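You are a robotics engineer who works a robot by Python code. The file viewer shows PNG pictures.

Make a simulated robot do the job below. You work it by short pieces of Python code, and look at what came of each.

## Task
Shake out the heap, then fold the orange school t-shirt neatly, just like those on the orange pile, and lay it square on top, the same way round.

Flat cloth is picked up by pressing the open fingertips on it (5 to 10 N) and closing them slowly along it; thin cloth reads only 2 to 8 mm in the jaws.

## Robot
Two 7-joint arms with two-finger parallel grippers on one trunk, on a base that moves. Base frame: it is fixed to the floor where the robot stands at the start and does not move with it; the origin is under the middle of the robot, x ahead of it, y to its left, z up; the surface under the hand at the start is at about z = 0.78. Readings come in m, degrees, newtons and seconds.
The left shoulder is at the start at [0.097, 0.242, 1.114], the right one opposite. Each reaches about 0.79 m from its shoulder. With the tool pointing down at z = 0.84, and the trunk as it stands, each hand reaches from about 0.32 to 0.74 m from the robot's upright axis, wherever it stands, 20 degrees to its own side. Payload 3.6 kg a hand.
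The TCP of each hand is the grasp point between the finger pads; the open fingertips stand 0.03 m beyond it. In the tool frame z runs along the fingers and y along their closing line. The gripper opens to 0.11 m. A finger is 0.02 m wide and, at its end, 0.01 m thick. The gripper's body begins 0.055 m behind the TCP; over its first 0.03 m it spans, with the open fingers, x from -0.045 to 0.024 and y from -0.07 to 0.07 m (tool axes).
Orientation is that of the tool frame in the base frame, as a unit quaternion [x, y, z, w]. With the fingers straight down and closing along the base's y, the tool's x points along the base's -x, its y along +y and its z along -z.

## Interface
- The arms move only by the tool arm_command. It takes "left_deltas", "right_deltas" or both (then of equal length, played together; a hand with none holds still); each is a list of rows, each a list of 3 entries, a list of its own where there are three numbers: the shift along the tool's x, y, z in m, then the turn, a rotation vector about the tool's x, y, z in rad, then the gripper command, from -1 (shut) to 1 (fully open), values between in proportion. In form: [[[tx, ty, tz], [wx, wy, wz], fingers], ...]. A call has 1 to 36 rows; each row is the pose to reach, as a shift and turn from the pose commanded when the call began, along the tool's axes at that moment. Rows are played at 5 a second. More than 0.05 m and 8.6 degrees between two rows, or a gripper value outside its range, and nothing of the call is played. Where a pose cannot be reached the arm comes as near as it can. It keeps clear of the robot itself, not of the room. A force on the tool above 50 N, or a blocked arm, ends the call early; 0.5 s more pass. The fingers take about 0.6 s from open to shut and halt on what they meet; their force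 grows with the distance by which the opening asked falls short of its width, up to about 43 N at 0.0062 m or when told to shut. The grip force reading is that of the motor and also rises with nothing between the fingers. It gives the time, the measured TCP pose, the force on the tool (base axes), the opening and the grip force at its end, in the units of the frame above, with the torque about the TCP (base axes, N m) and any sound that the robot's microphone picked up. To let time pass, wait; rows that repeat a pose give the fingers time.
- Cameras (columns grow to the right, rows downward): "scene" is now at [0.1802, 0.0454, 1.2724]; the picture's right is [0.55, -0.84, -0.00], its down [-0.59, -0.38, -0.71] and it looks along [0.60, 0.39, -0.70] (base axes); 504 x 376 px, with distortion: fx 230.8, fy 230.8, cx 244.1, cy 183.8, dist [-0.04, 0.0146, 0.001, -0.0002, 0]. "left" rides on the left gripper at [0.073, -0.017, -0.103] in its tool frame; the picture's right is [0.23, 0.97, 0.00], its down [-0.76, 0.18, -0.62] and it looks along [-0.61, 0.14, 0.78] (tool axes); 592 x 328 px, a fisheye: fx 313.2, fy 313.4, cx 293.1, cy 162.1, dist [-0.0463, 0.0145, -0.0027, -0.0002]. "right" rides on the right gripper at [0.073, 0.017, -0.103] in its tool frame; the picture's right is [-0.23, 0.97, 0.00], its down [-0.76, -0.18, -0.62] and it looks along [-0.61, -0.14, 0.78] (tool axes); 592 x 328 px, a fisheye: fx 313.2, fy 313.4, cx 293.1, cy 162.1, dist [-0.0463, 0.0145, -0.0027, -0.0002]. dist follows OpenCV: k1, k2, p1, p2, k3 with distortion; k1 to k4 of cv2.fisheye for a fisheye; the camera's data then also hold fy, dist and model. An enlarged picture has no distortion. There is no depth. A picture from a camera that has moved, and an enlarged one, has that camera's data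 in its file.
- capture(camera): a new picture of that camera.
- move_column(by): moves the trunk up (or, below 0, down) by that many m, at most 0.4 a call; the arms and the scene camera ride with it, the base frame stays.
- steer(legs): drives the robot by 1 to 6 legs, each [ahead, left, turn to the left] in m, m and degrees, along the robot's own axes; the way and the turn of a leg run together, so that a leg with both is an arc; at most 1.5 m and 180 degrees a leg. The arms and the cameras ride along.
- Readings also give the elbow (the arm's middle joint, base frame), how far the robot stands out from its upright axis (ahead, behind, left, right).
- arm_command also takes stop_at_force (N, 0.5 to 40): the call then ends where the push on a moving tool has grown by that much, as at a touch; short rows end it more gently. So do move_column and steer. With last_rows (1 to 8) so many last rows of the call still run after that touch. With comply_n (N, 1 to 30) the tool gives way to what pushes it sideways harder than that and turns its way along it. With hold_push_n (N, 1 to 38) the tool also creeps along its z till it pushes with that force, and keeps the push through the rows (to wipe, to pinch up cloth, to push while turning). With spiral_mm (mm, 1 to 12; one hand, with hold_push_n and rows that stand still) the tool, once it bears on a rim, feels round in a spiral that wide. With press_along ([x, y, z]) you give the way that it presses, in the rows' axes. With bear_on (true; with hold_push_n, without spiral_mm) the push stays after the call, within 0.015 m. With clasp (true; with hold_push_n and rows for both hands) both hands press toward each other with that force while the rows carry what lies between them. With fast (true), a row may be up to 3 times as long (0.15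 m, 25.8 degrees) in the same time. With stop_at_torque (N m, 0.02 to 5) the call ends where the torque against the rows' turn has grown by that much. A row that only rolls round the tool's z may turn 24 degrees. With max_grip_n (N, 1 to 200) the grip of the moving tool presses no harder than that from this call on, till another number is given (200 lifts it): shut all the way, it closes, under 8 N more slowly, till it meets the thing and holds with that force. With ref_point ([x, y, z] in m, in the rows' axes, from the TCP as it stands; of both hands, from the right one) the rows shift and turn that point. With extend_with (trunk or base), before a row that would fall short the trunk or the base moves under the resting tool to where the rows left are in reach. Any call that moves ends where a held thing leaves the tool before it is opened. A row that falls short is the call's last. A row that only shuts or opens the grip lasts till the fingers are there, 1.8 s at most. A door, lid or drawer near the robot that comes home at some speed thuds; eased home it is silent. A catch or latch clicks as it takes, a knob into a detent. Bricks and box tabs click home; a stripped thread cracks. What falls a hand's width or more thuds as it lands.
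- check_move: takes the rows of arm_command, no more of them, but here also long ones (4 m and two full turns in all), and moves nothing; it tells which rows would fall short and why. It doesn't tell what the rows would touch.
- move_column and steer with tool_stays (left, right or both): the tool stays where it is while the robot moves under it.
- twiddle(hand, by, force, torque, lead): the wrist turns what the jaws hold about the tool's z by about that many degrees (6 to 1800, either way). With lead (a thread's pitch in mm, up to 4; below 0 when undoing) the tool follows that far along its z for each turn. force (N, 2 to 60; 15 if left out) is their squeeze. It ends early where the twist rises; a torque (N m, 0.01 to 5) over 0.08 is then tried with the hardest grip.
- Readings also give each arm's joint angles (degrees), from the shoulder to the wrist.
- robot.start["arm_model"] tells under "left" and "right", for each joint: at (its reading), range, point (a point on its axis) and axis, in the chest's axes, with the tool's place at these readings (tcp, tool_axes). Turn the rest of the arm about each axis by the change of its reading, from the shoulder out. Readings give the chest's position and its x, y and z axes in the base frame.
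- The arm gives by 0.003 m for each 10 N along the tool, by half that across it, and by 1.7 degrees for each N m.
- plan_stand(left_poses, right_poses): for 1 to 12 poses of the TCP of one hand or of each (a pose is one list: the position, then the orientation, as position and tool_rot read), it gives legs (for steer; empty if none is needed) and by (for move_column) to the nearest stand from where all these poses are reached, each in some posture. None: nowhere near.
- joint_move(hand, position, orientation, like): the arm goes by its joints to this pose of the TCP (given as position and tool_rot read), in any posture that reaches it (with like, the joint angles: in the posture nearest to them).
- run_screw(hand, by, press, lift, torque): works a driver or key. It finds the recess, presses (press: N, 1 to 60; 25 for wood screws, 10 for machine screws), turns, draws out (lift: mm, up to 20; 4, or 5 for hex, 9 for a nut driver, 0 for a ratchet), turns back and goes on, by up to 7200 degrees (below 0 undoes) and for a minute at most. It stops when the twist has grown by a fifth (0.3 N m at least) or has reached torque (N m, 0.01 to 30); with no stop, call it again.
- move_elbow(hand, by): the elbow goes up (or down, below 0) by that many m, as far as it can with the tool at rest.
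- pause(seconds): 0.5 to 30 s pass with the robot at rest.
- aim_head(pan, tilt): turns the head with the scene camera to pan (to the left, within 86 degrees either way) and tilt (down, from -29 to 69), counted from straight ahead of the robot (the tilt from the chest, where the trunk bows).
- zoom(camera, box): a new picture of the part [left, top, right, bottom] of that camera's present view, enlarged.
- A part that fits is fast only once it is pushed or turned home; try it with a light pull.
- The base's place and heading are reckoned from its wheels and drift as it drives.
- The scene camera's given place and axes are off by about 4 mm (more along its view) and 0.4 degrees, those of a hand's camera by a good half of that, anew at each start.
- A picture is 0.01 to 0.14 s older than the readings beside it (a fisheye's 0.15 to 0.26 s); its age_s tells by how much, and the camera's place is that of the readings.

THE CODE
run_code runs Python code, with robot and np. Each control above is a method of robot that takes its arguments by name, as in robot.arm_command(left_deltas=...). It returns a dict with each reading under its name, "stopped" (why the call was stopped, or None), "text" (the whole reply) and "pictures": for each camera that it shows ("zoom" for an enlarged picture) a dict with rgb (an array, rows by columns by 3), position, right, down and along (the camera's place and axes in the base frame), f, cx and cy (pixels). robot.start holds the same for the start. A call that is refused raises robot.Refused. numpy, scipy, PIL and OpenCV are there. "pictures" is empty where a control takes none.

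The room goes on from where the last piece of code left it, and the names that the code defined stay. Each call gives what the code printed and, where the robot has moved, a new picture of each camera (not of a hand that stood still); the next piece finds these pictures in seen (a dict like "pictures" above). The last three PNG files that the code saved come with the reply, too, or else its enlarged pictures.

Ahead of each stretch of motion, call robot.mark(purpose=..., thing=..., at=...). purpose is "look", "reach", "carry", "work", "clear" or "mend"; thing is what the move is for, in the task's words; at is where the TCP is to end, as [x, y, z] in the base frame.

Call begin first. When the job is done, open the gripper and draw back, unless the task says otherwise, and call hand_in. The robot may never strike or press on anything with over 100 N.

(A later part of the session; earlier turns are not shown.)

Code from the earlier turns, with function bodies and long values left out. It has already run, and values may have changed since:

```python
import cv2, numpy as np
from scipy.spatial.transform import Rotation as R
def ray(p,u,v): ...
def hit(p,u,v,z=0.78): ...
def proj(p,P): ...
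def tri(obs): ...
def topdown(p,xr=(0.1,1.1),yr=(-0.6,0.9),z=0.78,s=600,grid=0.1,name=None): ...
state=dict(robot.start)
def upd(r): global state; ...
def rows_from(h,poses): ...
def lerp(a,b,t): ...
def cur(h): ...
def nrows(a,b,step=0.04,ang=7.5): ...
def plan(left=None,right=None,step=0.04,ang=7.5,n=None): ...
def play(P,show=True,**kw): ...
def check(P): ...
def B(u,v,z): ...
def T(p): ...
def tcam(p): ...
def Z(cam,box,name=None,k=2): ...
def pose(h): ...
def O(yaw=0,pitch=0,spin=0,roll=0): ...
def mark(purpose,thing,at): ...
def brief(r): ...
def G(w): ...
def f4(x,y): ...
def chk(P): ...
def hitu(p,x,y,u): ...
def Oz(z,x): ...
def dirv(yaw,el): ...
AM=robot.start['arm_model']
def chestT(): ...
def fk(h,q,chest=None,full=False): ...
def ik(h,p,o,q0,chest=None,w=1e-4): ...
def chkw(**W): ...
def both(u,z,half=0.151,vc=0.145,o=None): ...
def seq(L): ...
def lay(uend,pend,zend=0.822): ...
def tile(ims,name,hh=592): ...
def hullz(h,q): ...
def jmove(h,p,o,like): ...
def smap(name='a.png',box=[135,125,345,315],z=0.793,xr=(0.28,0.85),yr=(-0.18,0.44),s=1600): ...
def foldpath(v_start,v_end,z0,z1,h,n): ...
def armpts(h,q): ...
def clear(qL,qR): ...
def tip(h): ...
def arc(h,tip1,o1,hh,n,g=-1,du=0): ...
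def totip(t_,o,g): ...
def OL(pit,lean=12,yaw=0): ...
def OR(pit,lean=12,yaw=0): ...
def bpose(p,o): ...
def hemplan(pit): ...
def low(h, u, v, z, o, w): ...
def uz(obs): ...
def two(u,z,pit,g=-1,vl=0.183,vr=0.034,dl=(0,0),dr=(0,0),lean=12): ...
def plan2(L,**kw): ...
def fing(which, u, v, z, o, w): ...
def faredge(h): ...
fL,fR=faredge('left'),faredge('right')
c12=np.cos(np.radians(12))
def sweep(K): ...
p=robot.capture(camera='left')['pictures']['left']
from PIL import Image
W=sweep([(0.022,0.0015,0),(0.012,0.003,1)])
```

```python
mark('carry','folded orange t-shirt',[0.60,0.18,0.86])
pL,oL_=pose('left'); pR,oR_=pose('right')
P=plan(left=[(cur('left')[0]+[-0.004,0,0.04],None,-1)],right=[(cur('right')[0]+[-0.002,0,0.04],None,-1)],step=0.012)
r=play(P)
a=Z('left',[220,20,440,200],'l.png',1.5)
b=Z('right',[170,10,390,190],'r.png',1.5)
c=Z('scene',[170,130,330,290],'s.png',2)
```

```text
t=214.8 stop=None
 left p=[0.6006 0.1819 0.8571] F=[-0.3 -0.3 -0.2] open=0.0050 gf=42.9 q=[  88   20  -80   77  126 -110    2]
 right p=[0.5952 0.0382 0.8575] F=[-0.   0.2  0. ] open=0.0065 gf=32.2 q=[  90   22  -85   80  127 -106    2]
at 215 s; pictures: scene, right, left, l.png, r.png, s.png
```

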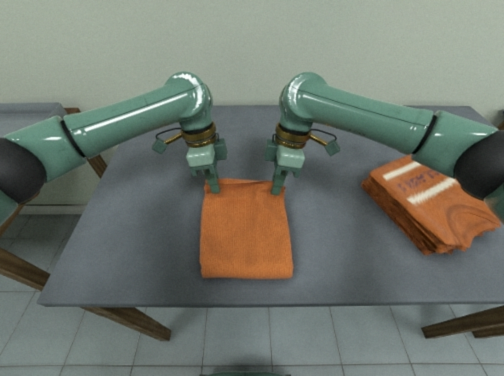

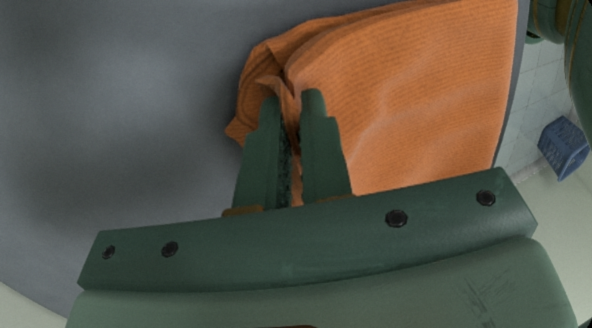

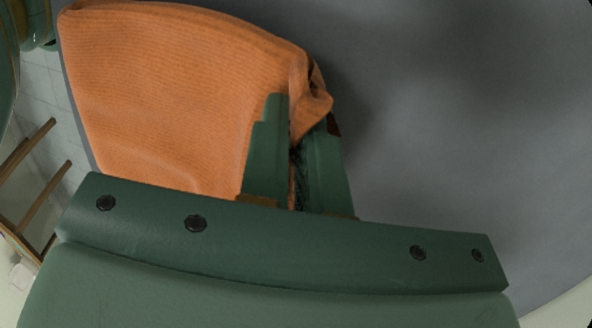

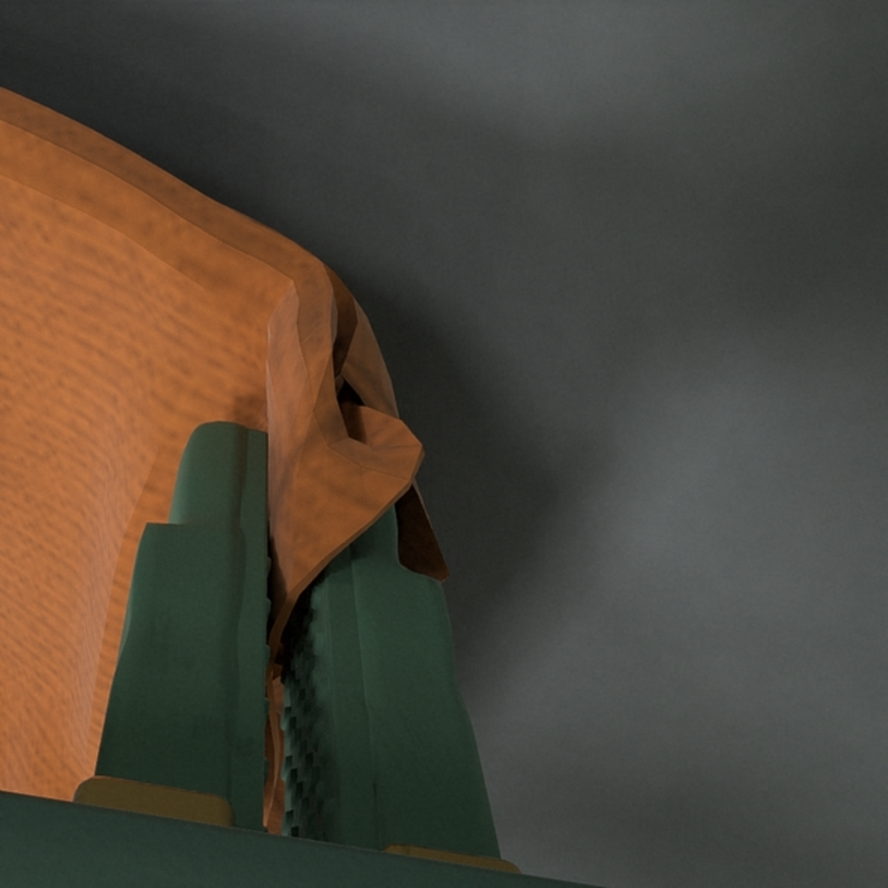

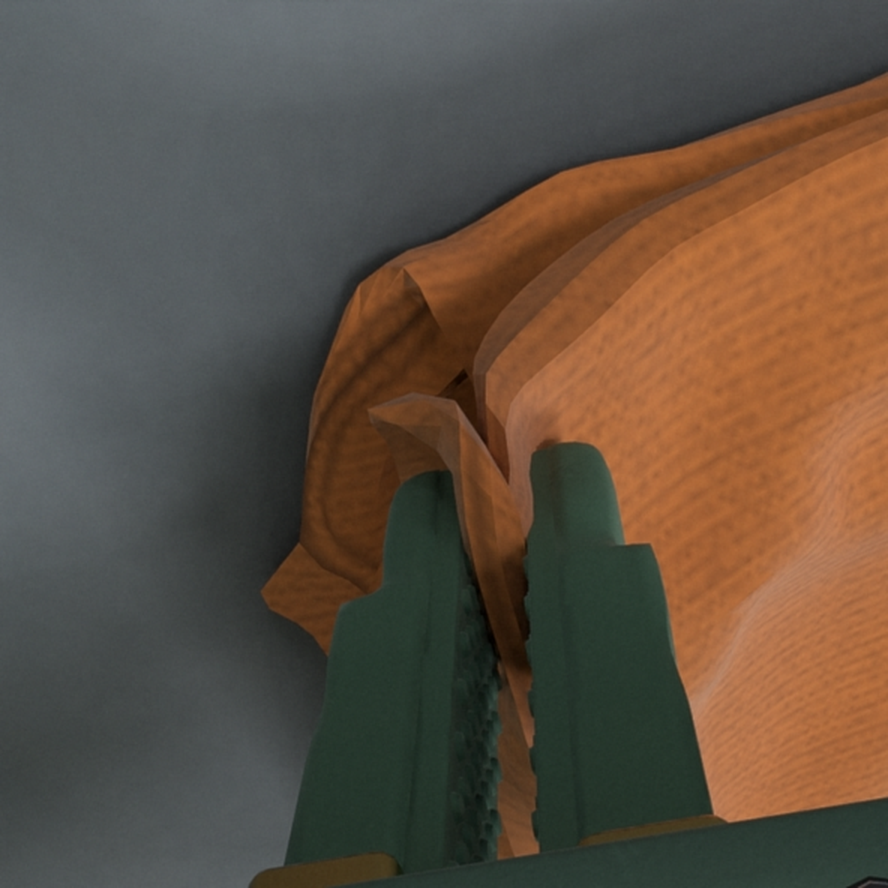

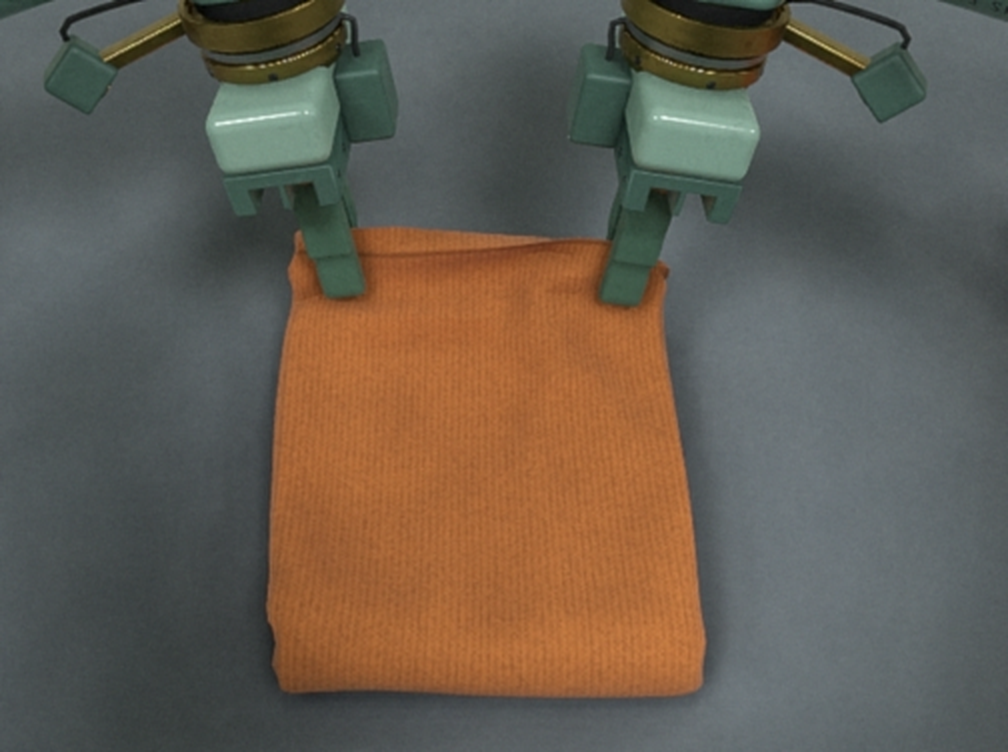

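```python
a0=Z('left',[250,50,420,190],'l0.png',1.5)
print({k:(v if k!='rgb' else v.shape) for k,v in a0.items()})
```

```text
{'position': array([0.6024, 0.2698, 0.9495]), 'right': array([ 0.9455,  0.2235, -0.2368]), 'down': array([ 0.3256, -0.6523,  0.6845]), 'along': array([-0.0015, -0.7242, -0.6895]), 'f': 982.2, 'cx': 142.9, 'cy': 447.2, 'age_s': 0.241, 'rgb': (592, 592, 3)}
at 215 s; pictures: l0.png
```

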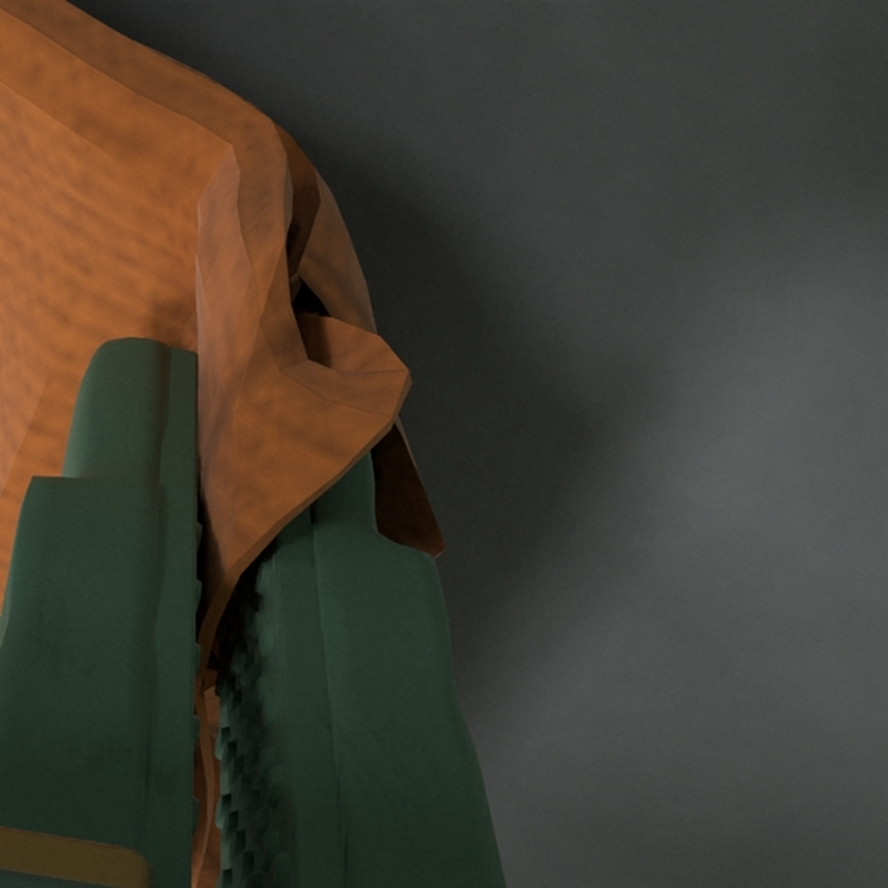

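```python
b=Z('right',[170,10,390,190],'r.png',1.5)
for n,(x,y) in dict(corner=(360,285),c2=(405,265),e1=(315,400),e2=(300,540),neck=(262,595),s1=(560,172),s2=(680,148),s3=(880,75)).items():
    print(n,hit(b,x/1.5,y/1.5,0.787).round(4))
b0=Z('right',[200,30,370,170],'r0.png',1.5)
b00=dict(b0); b00['position']=np.array(b0['position'])+np.array([0.5979-0.5952,0.0386-0.0382,0.8177-0.8575])
print(tri([(b00,205/1.5,768/1.5),(b,262/1.5,595/1.5)]))
print(hit(b00,205/1.5,768/1.5,0.787), hit(b00,290/1.5,625/1.5,0.787),hit(b00,322/1.5,470/1.5,0.787))
print(tip('left'),tip('right'))
pf=Z('right',[150,0,592,260],'rf.png',2)
```

```text
corner [0.5972 0.0231 0.787 ]
c2 [0.5898 0.0225 0.787 ]
e1 [0.61   0.0385 0.787 ]
e2 [0.6219 0.0629 0.787 ]
neck [0.6325 0.0715 0.787 ]
s1 [0.564 0.017 0.787]
s2 [0.5456 0.0194 0.787 ]
s3 [0.5141 0.0189 0.787 ]
(array([0.6433, 0.1111, 0.734 ]), array([0.0006, 0.0006]))
[0.63   0.0627 0.787 ] [0.6148 0.0476 0.787 ] [0.606  0.0312 0.787 ]
[0.5945 0.1771 0.8281] [0.5889 0.0429 0.8285]
at 215 s; pictures: r.png, r0.png, rf.png
```

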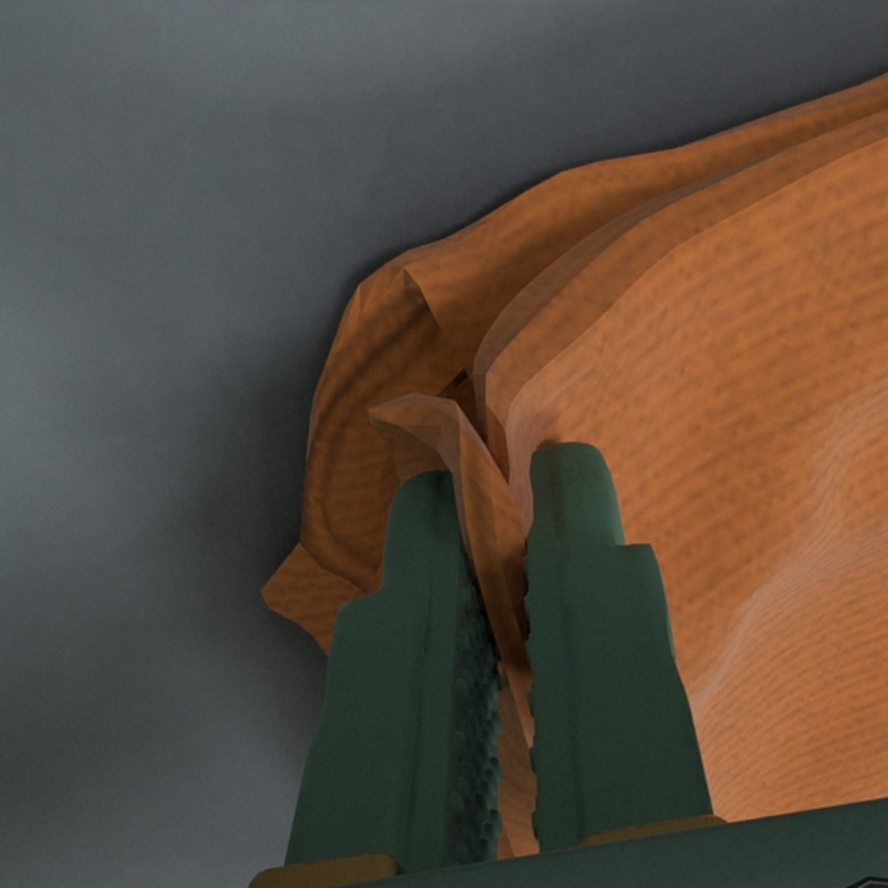

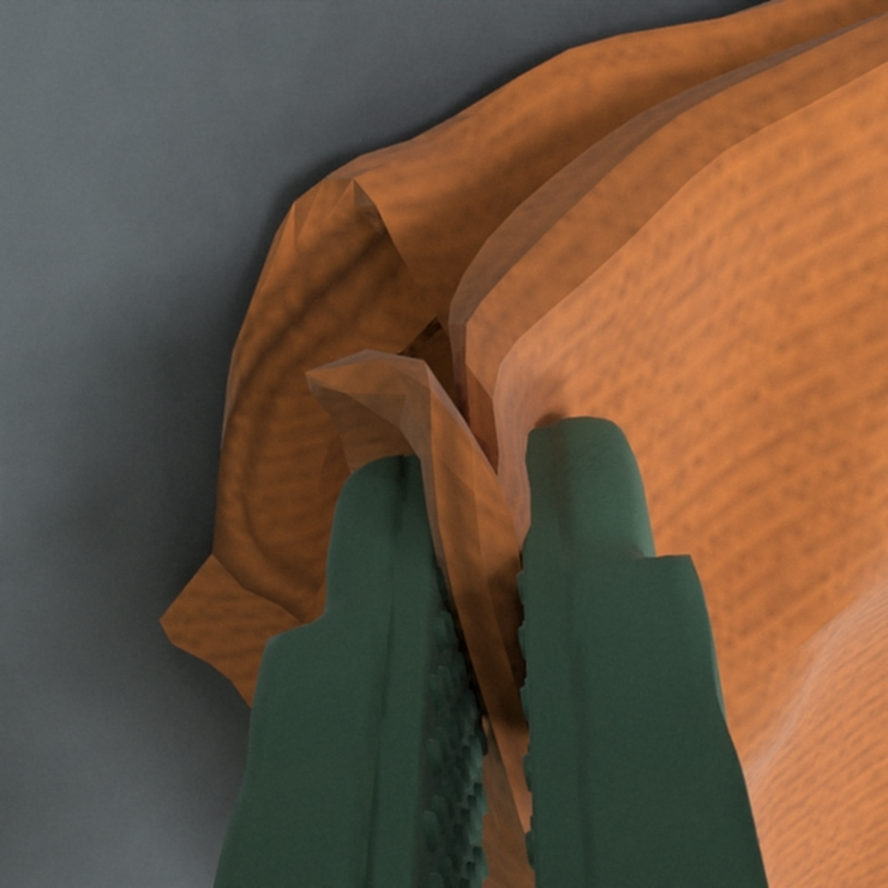

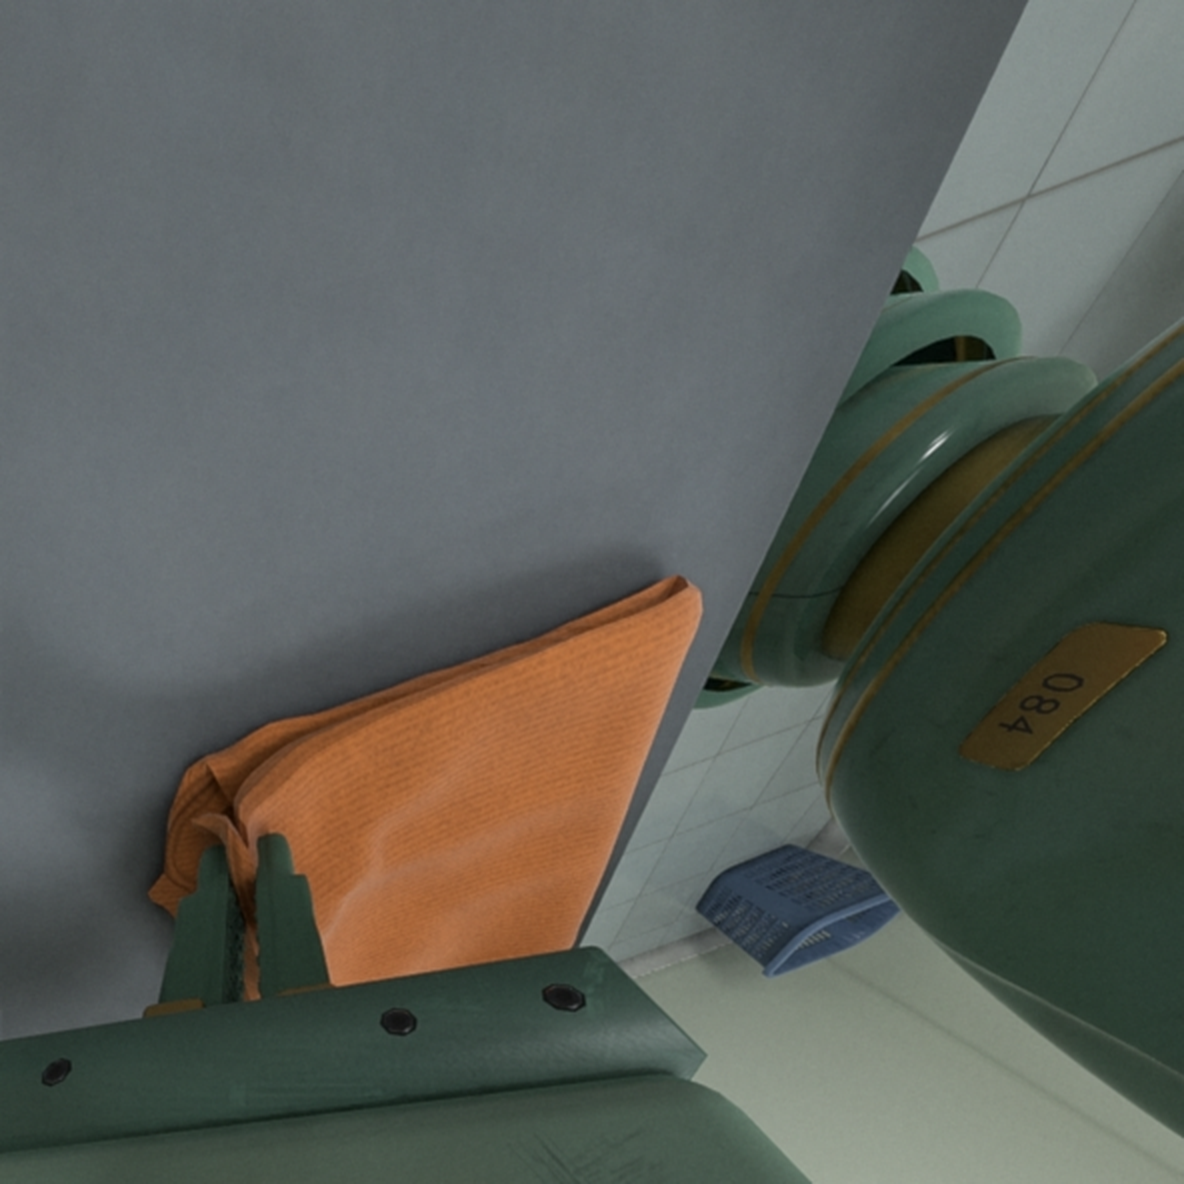

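```python
mark('mend','folded orange t-shirt',[0.615,0.05,0.82])
o1=OR(-10,0)
w0=0.076
Wp=[totip([0.592,0.043,0.799],OR(-11,3),-1),
    fing('far',0.612,0.044,0.797,OR(-10,1),0.03),
    fing('far',0.648,0.049,0.794,o1,w0),
    fing('far',0.648,0.051,0.788,o1,w0)]
P=plan(right=Wp,step=0.015)
print(len(P['right']),chk(P))
for w,pit in((0.04,-11),(0.02,-18),(0.012,-20)):
    print(chkw(right=[fing('far',0.573+w,0.051,0.784,OR(pit,0),w)])[:200])
r=play(P)
b=Z('right',[150,0,420,200],'r.png',1.5)
c=Z('scene',[170,130,330,290],'s.png',2)
```

```text
5 every row is in reach
every row is in reach
every row is in reach
every row is in reach
t=216.3 stop=None
 left p=[0.6007 0.1818 0.857 ] F=[-0.4  0.1 -0.5] open=0.0050 gf=43.1 q=[  88   20  -80   77  126 -110    2]
 right p=[0.6157 0.0518 0.824 ] F=[0.  0.1 0.3] open=0.0765 gf=0.1 q=[  90   13  -89   68  122 -109    1]
at 217 s; pictures: scene, right, r.png, s.png
```

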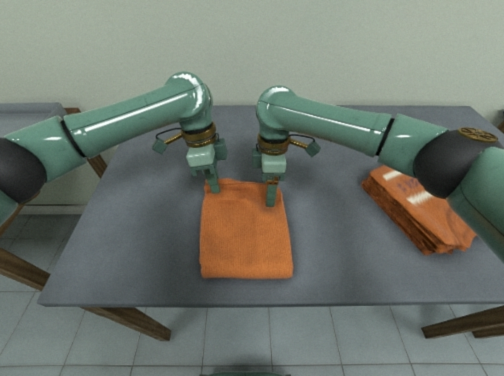

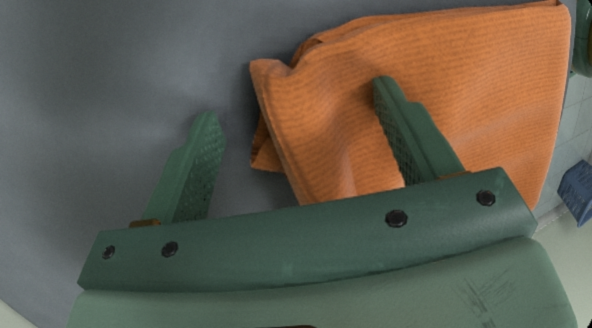

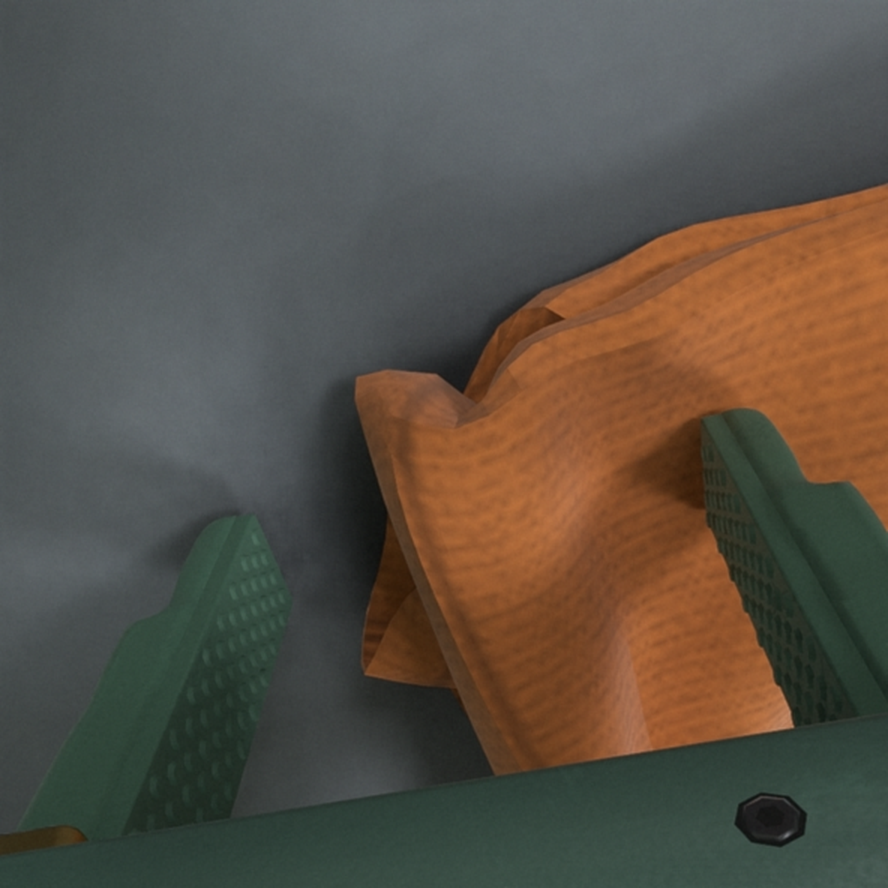

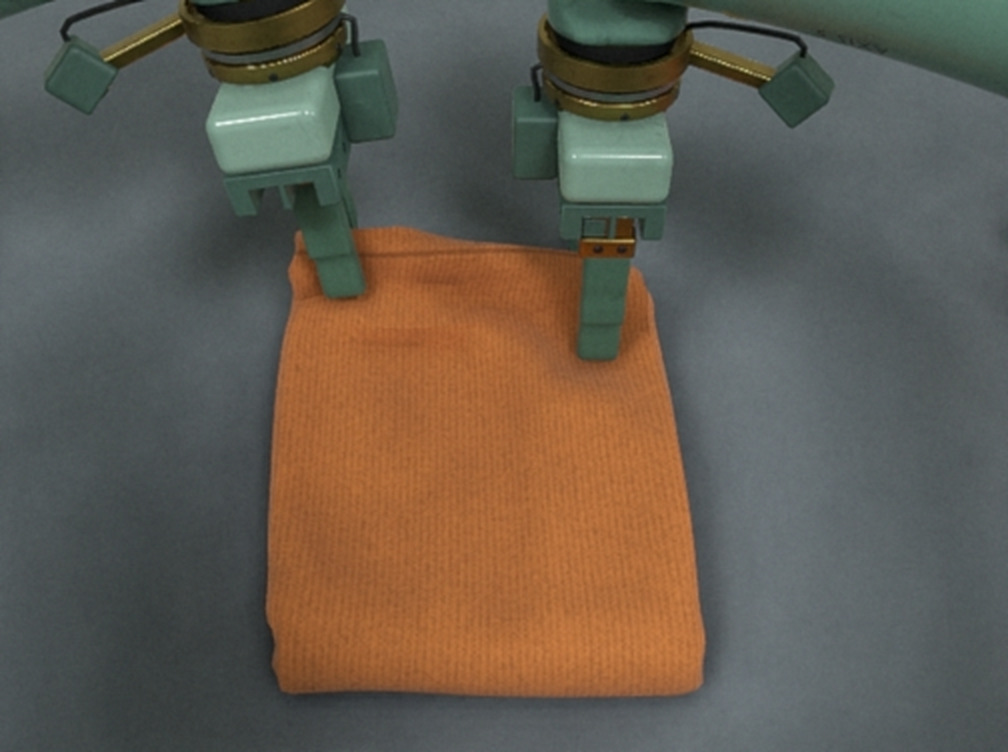

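```python
P=plan(right=[fing('far',0.648,0.051,0.780,o1,w0)],step=0.002)
r=play(P,stop_at_force=3.0)
p,o=pose('right'); y=o.apply([0,1,0]); y=y if y[0]>0 else -y
fz=(tip('right')+y*w0/2); print('far pad',fz, 'cmd',cur('right')[0])
```

```text
t=219.9 stop=stopped in row 4 (right hand): the force on the tool changed by as much as was asked; the commanded pose now lies on the row's line, as far along as the tool got
 left p=[0.6006 0.1817 0.857 ] F=[-0.4  0.5 -0.4] open=0.0050 gf=43.0 q=[  88   20  -80   77  126 -110    2]
 right p=[0.616  0.0511 0.8186] F=[0.3 0.1 0.6] open=0.0765 gf=0.1 q=[  89   13  -89   68  122 -108    1]
far pad [0.6483 0.051  0.7825] cmd [0.616  0.0511 0.8186]
at 220 s; pictures: scene, right
```

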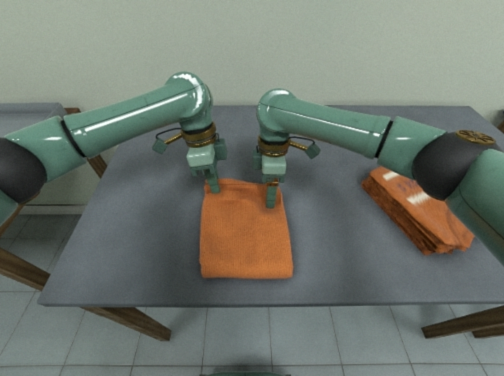

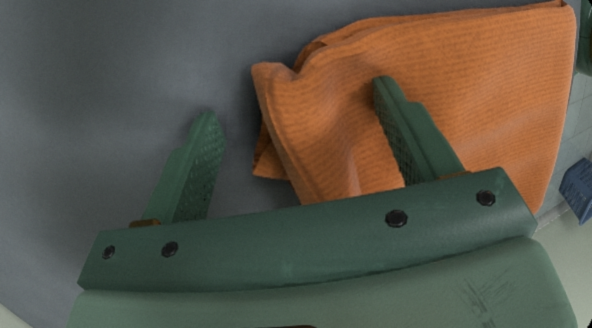

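```python
def sw2(K,un=0.573,v=0.051):
    out=[]
    for w,pit,z,sh in K:
        o=OR(pit,0); p_,o_,g_=fing('far',un+w*np.cos(np.radians(pit)),v,z,o,w); out.append((p_,o_,-1 if sh else g_))
    return {'right':out}
r=play(sw2([(0.068,-10,0.7815,0),(0.060,-10,0.7813,0),(0.052,-10,0.7813,0),(0.045,-10,0.7813,0),(0.038,-11,0.7814,0),(0.032,-12.5,0.7815,0),(0.026,-14,0.7816,0)]))
b=Z('right',[190,20,390,180],'r.png',1.5)
```

```text
t=223.0 stop=None
 left p=[0.6008 0.1817 0.8568] F=[-0.2 -0.2 -0.3] open=0.0050 gf=42.6 q=[  88   20  -80   77  126 -110    2]
 right p=[0.5945 0.0506 0.8155] F=[2.6 0.4 4.8] open=0.0239 gf=0.5 q=[  89   14  -90   70  126 -110    3]
at 223 s; pictures: scene, right, r.png
```

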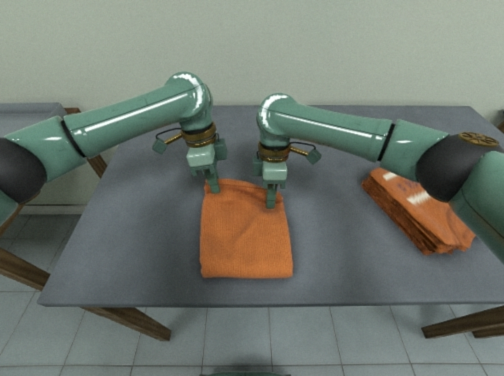

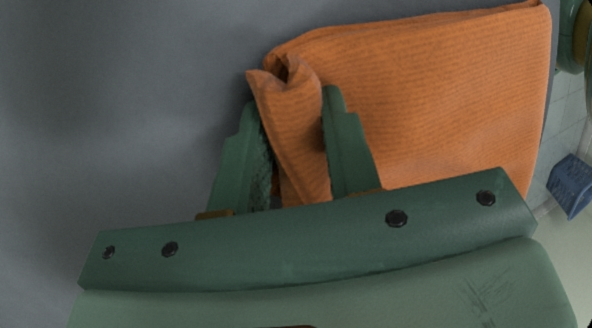

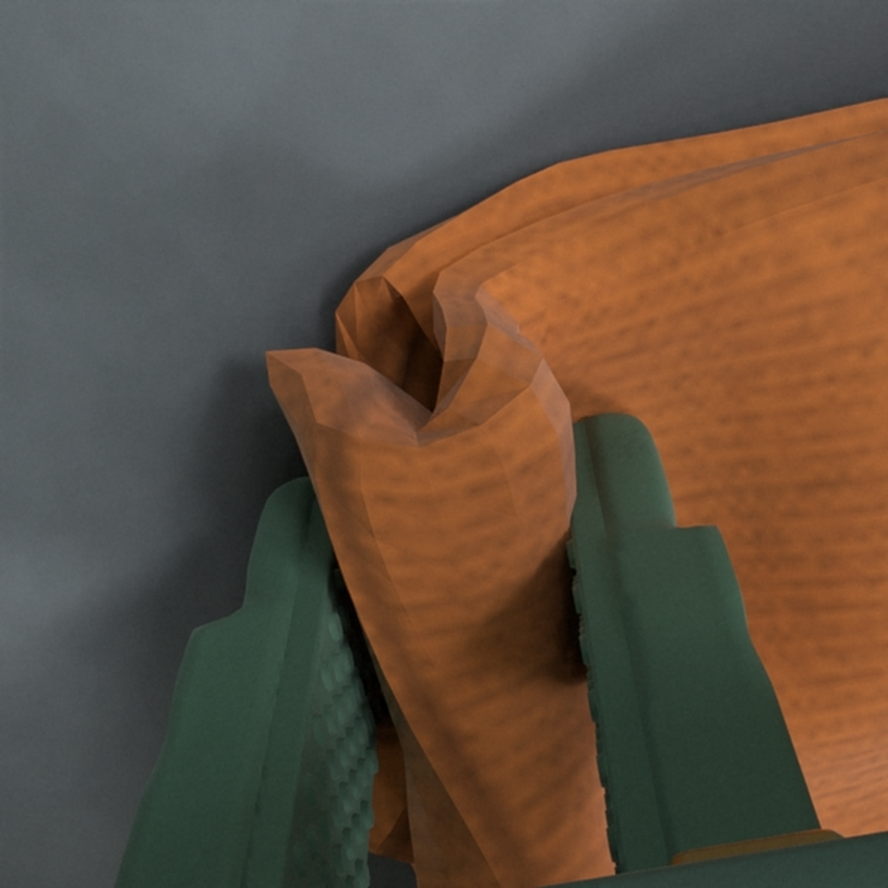

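```python
r=play(sw2([(0.020,-17,0.7820,0),(0.014,-20,0.7824,0),(0.010,-20,0.7826,1)]))
b=Z('right',[190,20,390,180],'r0.png',1.5)
```

```text
t=223.9 stop=None
 left p=[0.6006 0.1819 0.8569] F=[-0.4 -0.3 -0.5] open=0.0050 gf=43.2 q=[  88   20  -80   77  126 -110    2]
 right p=[0.5882 0.0518 0.8145] F=[4.3 1.2 8.5] open=0.0074 gf=37.5 q=[  89   12  -90   65  133 -114    2]
at 224 s; pictures: scene, right, r0.png
```

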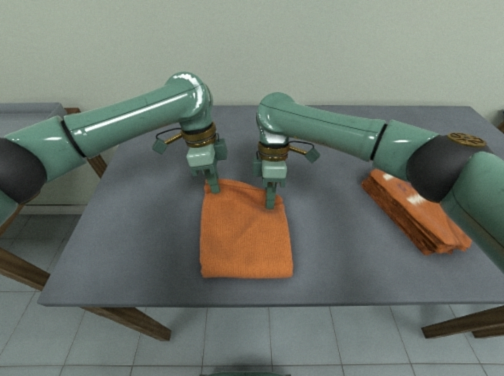

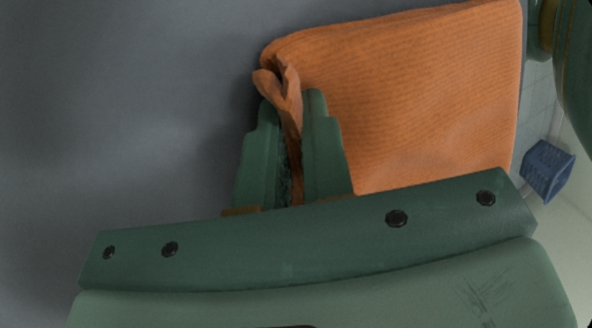

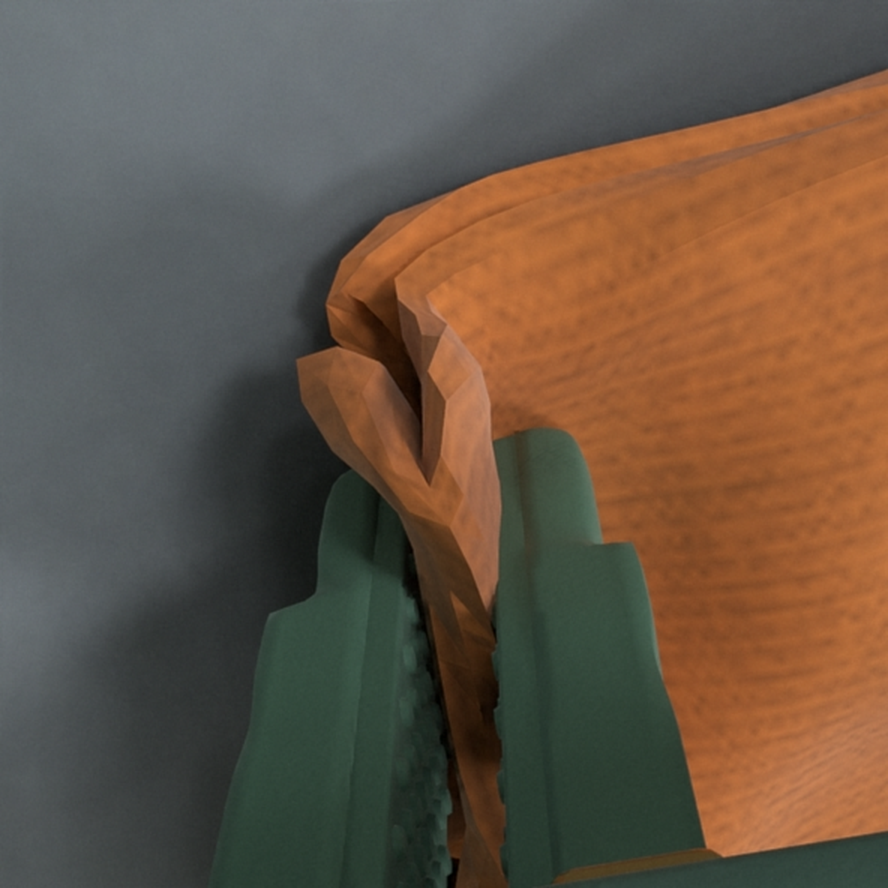

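```python
mark('carry','folded orange t-shirt',[0.585,0.18,0.90])
tl=tip('left'); tr=tip('right'); print(tl,tr)
P=plan(left=[totip([0.593,0.177,0.835],OL(-12,9),-1),totip([0.585,0.177,0.875],OL(-8,8),-1)],
       right=[totip([0.574,0.051,0.825],OR(-15,3),-1),totip([0.567,0.051,0.866],OR(-8,6),-1)],step=0.014)
print(chk(P))
r=play(P)
a=Z('left',[170,0,440,220],'l.png',1.5)
b=Z('right',[150,0,420,220],'r.png',1.5)
c=Z('scene',[170,130,330,290],'s.png',2)
```

```text
[0.5945 0.1771 0.8279] [0.5779 0.0519 0.7863]
every row is in reach
t=226.0 stop=None
 left p=[0.589  0.1807 0.9045] F=[-0.3 -0.6 -0.4] open=0.0050 gf=43.1 q=[  93   22  -81   86  128 -112    9]
 right p=[0.5694 0.0472 0.8922] F=[-0.1  0.4 -0.1] open=0.0068 gf=35.2 q=[  95   23  -86   91  127 -107   12]
at 226 s; pictures: scene, right, left, l.png, r.png, s.png
```

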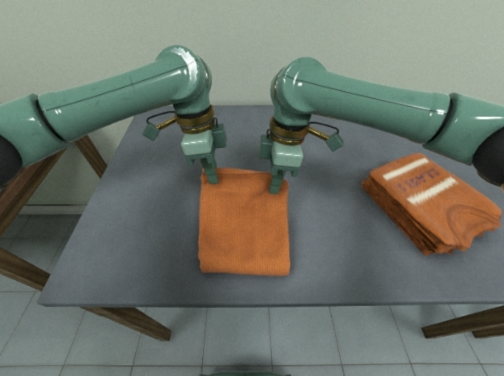

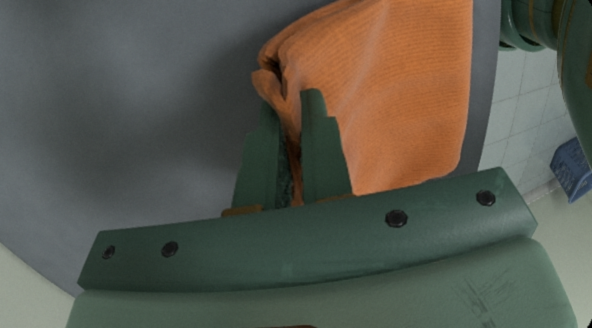

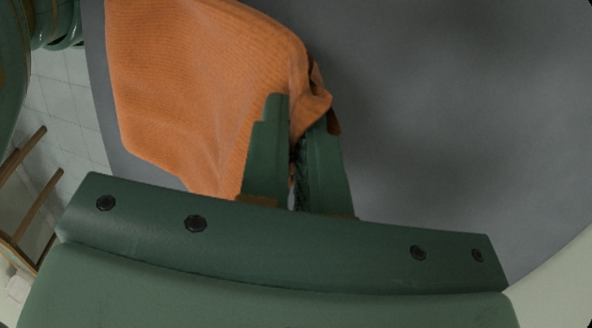

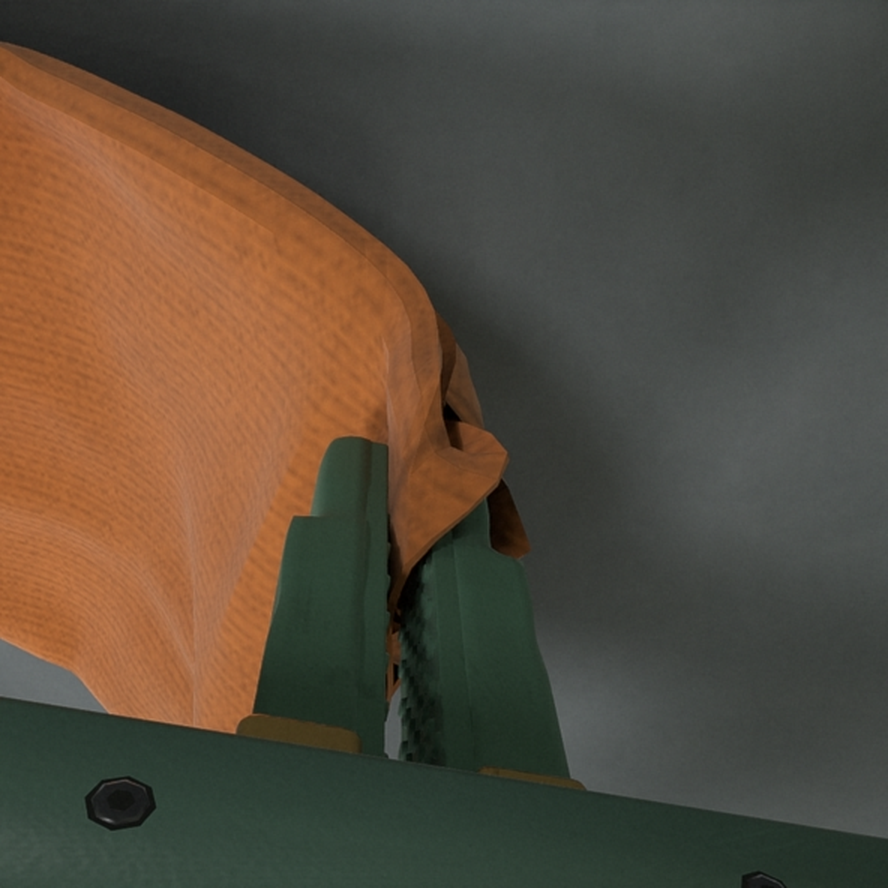

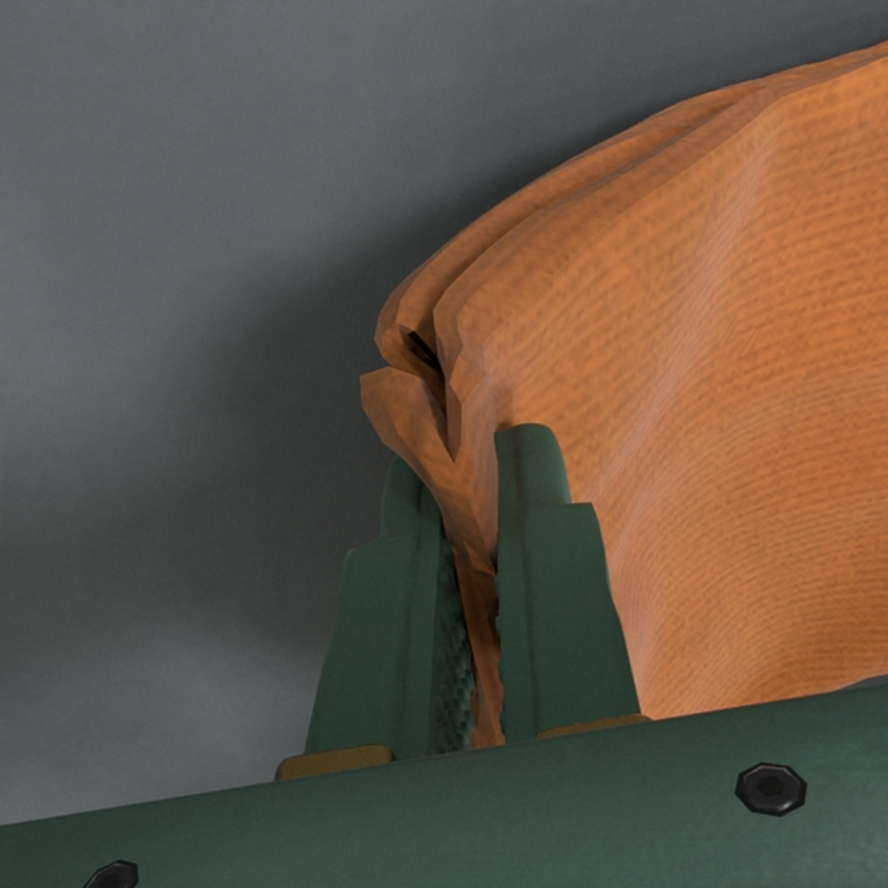

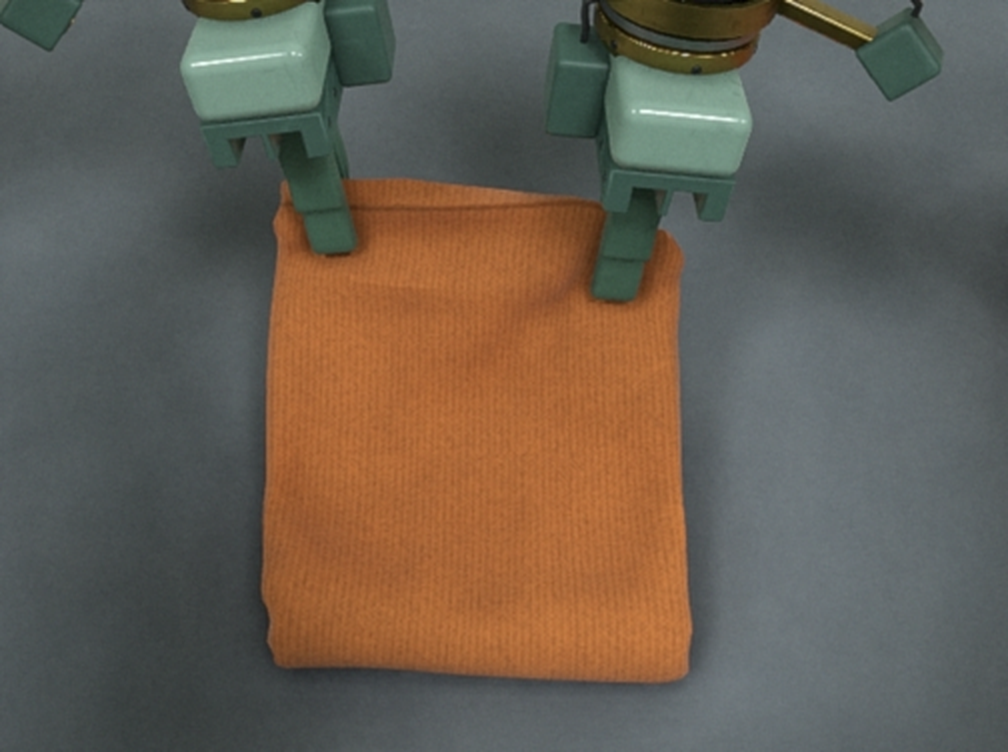

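```python
pc=np.array([0.578,-0.33]); pyaw=24.5
def PP(a,n,z,c=None,yaw=None):
    c=pc if c is None else c; y=np.radians(pyaw if yaw is None else yaw)
    return np.array([c[0]+a*np.cos(y)-n*np.sin(y),c[1]+a*np.sin(y)+n*np.cos(y),z])
def basepose():
    x,y,h=state['robot x, y, heading']; t=T(np.array([x,y,0])); return t[0],t[1],h-21.2
print(basepose())
def chest_at(bu,bv,bh,dz=0):
    cp,cr=chestT(); u0,v0,h0=basepose()
    Rr=R.from_euler('z',bh-h0,degrees=True)
    return Rr.apply(cp-[u0,v0,0])+[bu,bv,dz], Rr*cr
qL0=np.array(state['left_joint angles']); qR0=np.array(state['right_joint angles'])
print(AM['left']['range'])
path=[(0.10,1.085,5),(0.10,1.05,10),(0.05,1.02,20),(0.0,0.97,32),(-0.05,0.92,44),(-0.09,0.868,55),(-0.15,0.868,55),(-0.17,0.92,45)]
def evalb(bu,bv,bh,dz,verbose=False):
    ch=chest_at(bu,bv,bh,dz); q={'left':qL0,'right':qR0}; worst=0; marg=99; cl=9
    for a,z,pit in path:
        for h,n,Of in(('left',0.066,OL),('right',-0.06,OR)):
            o=Of(pit,9,pyaw); p,_,_=totip(PP(a,n,z),o,-1)
            q[h],e=ik(h,p,o,q[h],ch); worst=max(worst,e)
            rg=np.array(AM[h]['range']); m=np.minimum(q[h]-rg[:,0],rg[:,1]-q[h]); marg=min(marg,m.min())
            if verbose: print(h,a,z,pit,q[h].round(0),round(e,4))
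    return round(worst,4),round(marg,1)
for d in (0.52,0.57,0.62):
  for lat,bh in ((0,24.5),(0.08,15),(0.15,8)):
    for dz in (0,0.12):
        b_=PP(-d,lat,0); print(d,lat,bh,dz,b_[:2].round(3),evalb(b_[0],b_[1],bh,dz))
```

```text
(np.float64(0.06447901887352164), np.float64(0.10595332050062443), 0.6999999999999993)
[[-66.0, 170.0], [-23.0, 147.0], [-147.0, 147.0], [2.0, 144.0], [-164.0, 164.0], [-164.0, 164.0], [-172.0, 172.0]]
0.52 0 24.5 0 [ 0.105 -0.546] (np.float64(0.05), np.float64(0.0))
0.52 0 24.5 0.12 [ 0.105 -0.546] (np.float64(0.0046), np.float64(0.0))
0.52 0.08 15 0 [ 0.072 -0.473] (np.float64(0.0622), np.float64(0.0))
0.52 0.08 15 0.12 [ 0.072 -0.473] (np.float64(0.0129), np.float64(0.0))
0.52 0.15 8 0 [ 0.043 -0.409] (np.float64(0.323), np.float64(0.0))
0.52 0.15 8 0.12 [ 0.043 -0.409] (np.float64(0.0049), np.float64(0.0))
0.57 0 24.5 0 [ 0.059 -0.566] (np.float64(0.0255), np.float64(0.0))
0.57 0 24.5 0.12 [ 0.059 -0.566] (np.float64(0.0), np.float64(4.2))
0.57 0.08 15 0 [ 0.026 -0.494] (np.float64(0.0258), np.float64(0.0))
0.57 0.08 15 0.12 [ 0.026 -0.494] (np.float64(0.0026), np.float64(4.4))
0.57 0.15 8 0 [-0.003 -0.43 ] (np.float64(0.2912), np.float64(0.0))
0.57 0.15 8 0.12 [-0.003 -0.43 ] (np.float64(0.0215), np.float64(7.2))
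0.62 0 24.5 0 [ 0.014 -0.587] (np.float64(0.0353), np.float64(1.5))
0.62 0 24.5 0.12 [ 0.014 -0.587] (np.float64(0.0178), np.float64(9.1))
0.62 0.08 15 0 [-0.019 -0.514] (np.float64(0.0551), np.float64(3.5))
0.62 0.08 15 0.12 [-0.019 -0.514] (np.float64(0.0384), np.float64(9.1))
0.62 0.15 8 0 [-0.048 -0.451] (np.float64(0.2559), np.float64(0.0))
0.62 0.15 8 0.12 [-0.048 -0.451] (np.float64(0.2367), np.float64(0.0))
at 226 s; pictures: none, as the robot has not moved
```

```python
mark('carry','folded orange t-shirt',[0.55,0.18,1.13])
P=plan(left=[totip([0.570,0.177,0.935],OL(-1,8),-1),totip([0.555,0.177,0.99],OL(7,8),-1)],
       right=[totip([0.560,0.051,0.918],OR(-1,8),-1),totip([0.555,0.051,0.970],OR(7,8),-1)],step=0.016)
print(chk(P))
r=play(P)
r=upd(robot.move_column(by=0.12)); brief(r); print(r['chest position'],r['chest axes'])
r=upd(robot.aim_head(pan=-45,tilt=42))
s=Z('scene',[0,0,504,376],'s.png',2)
a=Z('left',[100,0,440,220],'l.png',1.2)
b=Z('right',[150,0,490,220],'r.png',1.2)
print(tip('left'),tip('right'))
```

```text
every row is in reach
t=228.3 stop=None
 left p=[0.5515 0.1812 1.0191] F=[-0.2 -0.  -0.2] open=0.0050 gf=43.0 q=[ 108   29  -80  106  130 -112   24]
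 right p=[0.5516 0.0477 0.9994] F=[-0.1  0.4 -0.3] open=0.0067 gf=34.4 q=[ 108   28  -84  107  126 -107   24]
t=230.3 stop=None
 left p=[0.5524 0.1811 1.1378] F=[-0.2  0.1 -0.4] open=0.0050 gf=42.6 q=[ 107   27  -88   97  129 -103   12]
 right p=[0.5521 0.0471 1.1181] F=[-0.1  0.4 -0.5] open=0.0067 gf=34.2 q=[ 106   26  -90   98  126 -100   13]
[0.0561, 0.1369, 1.2375] [[0.923, 0.3697, -0.1068], [-0.3718, 0.9283, 0.0], [0.0992, 0.0397, 0.9943]]
[0.5546 0.1772 1.1095] [0.5552 0.0515 1.0898]
at 232 s; pictures: scene, right, left, s.png, l.png, r.png
```

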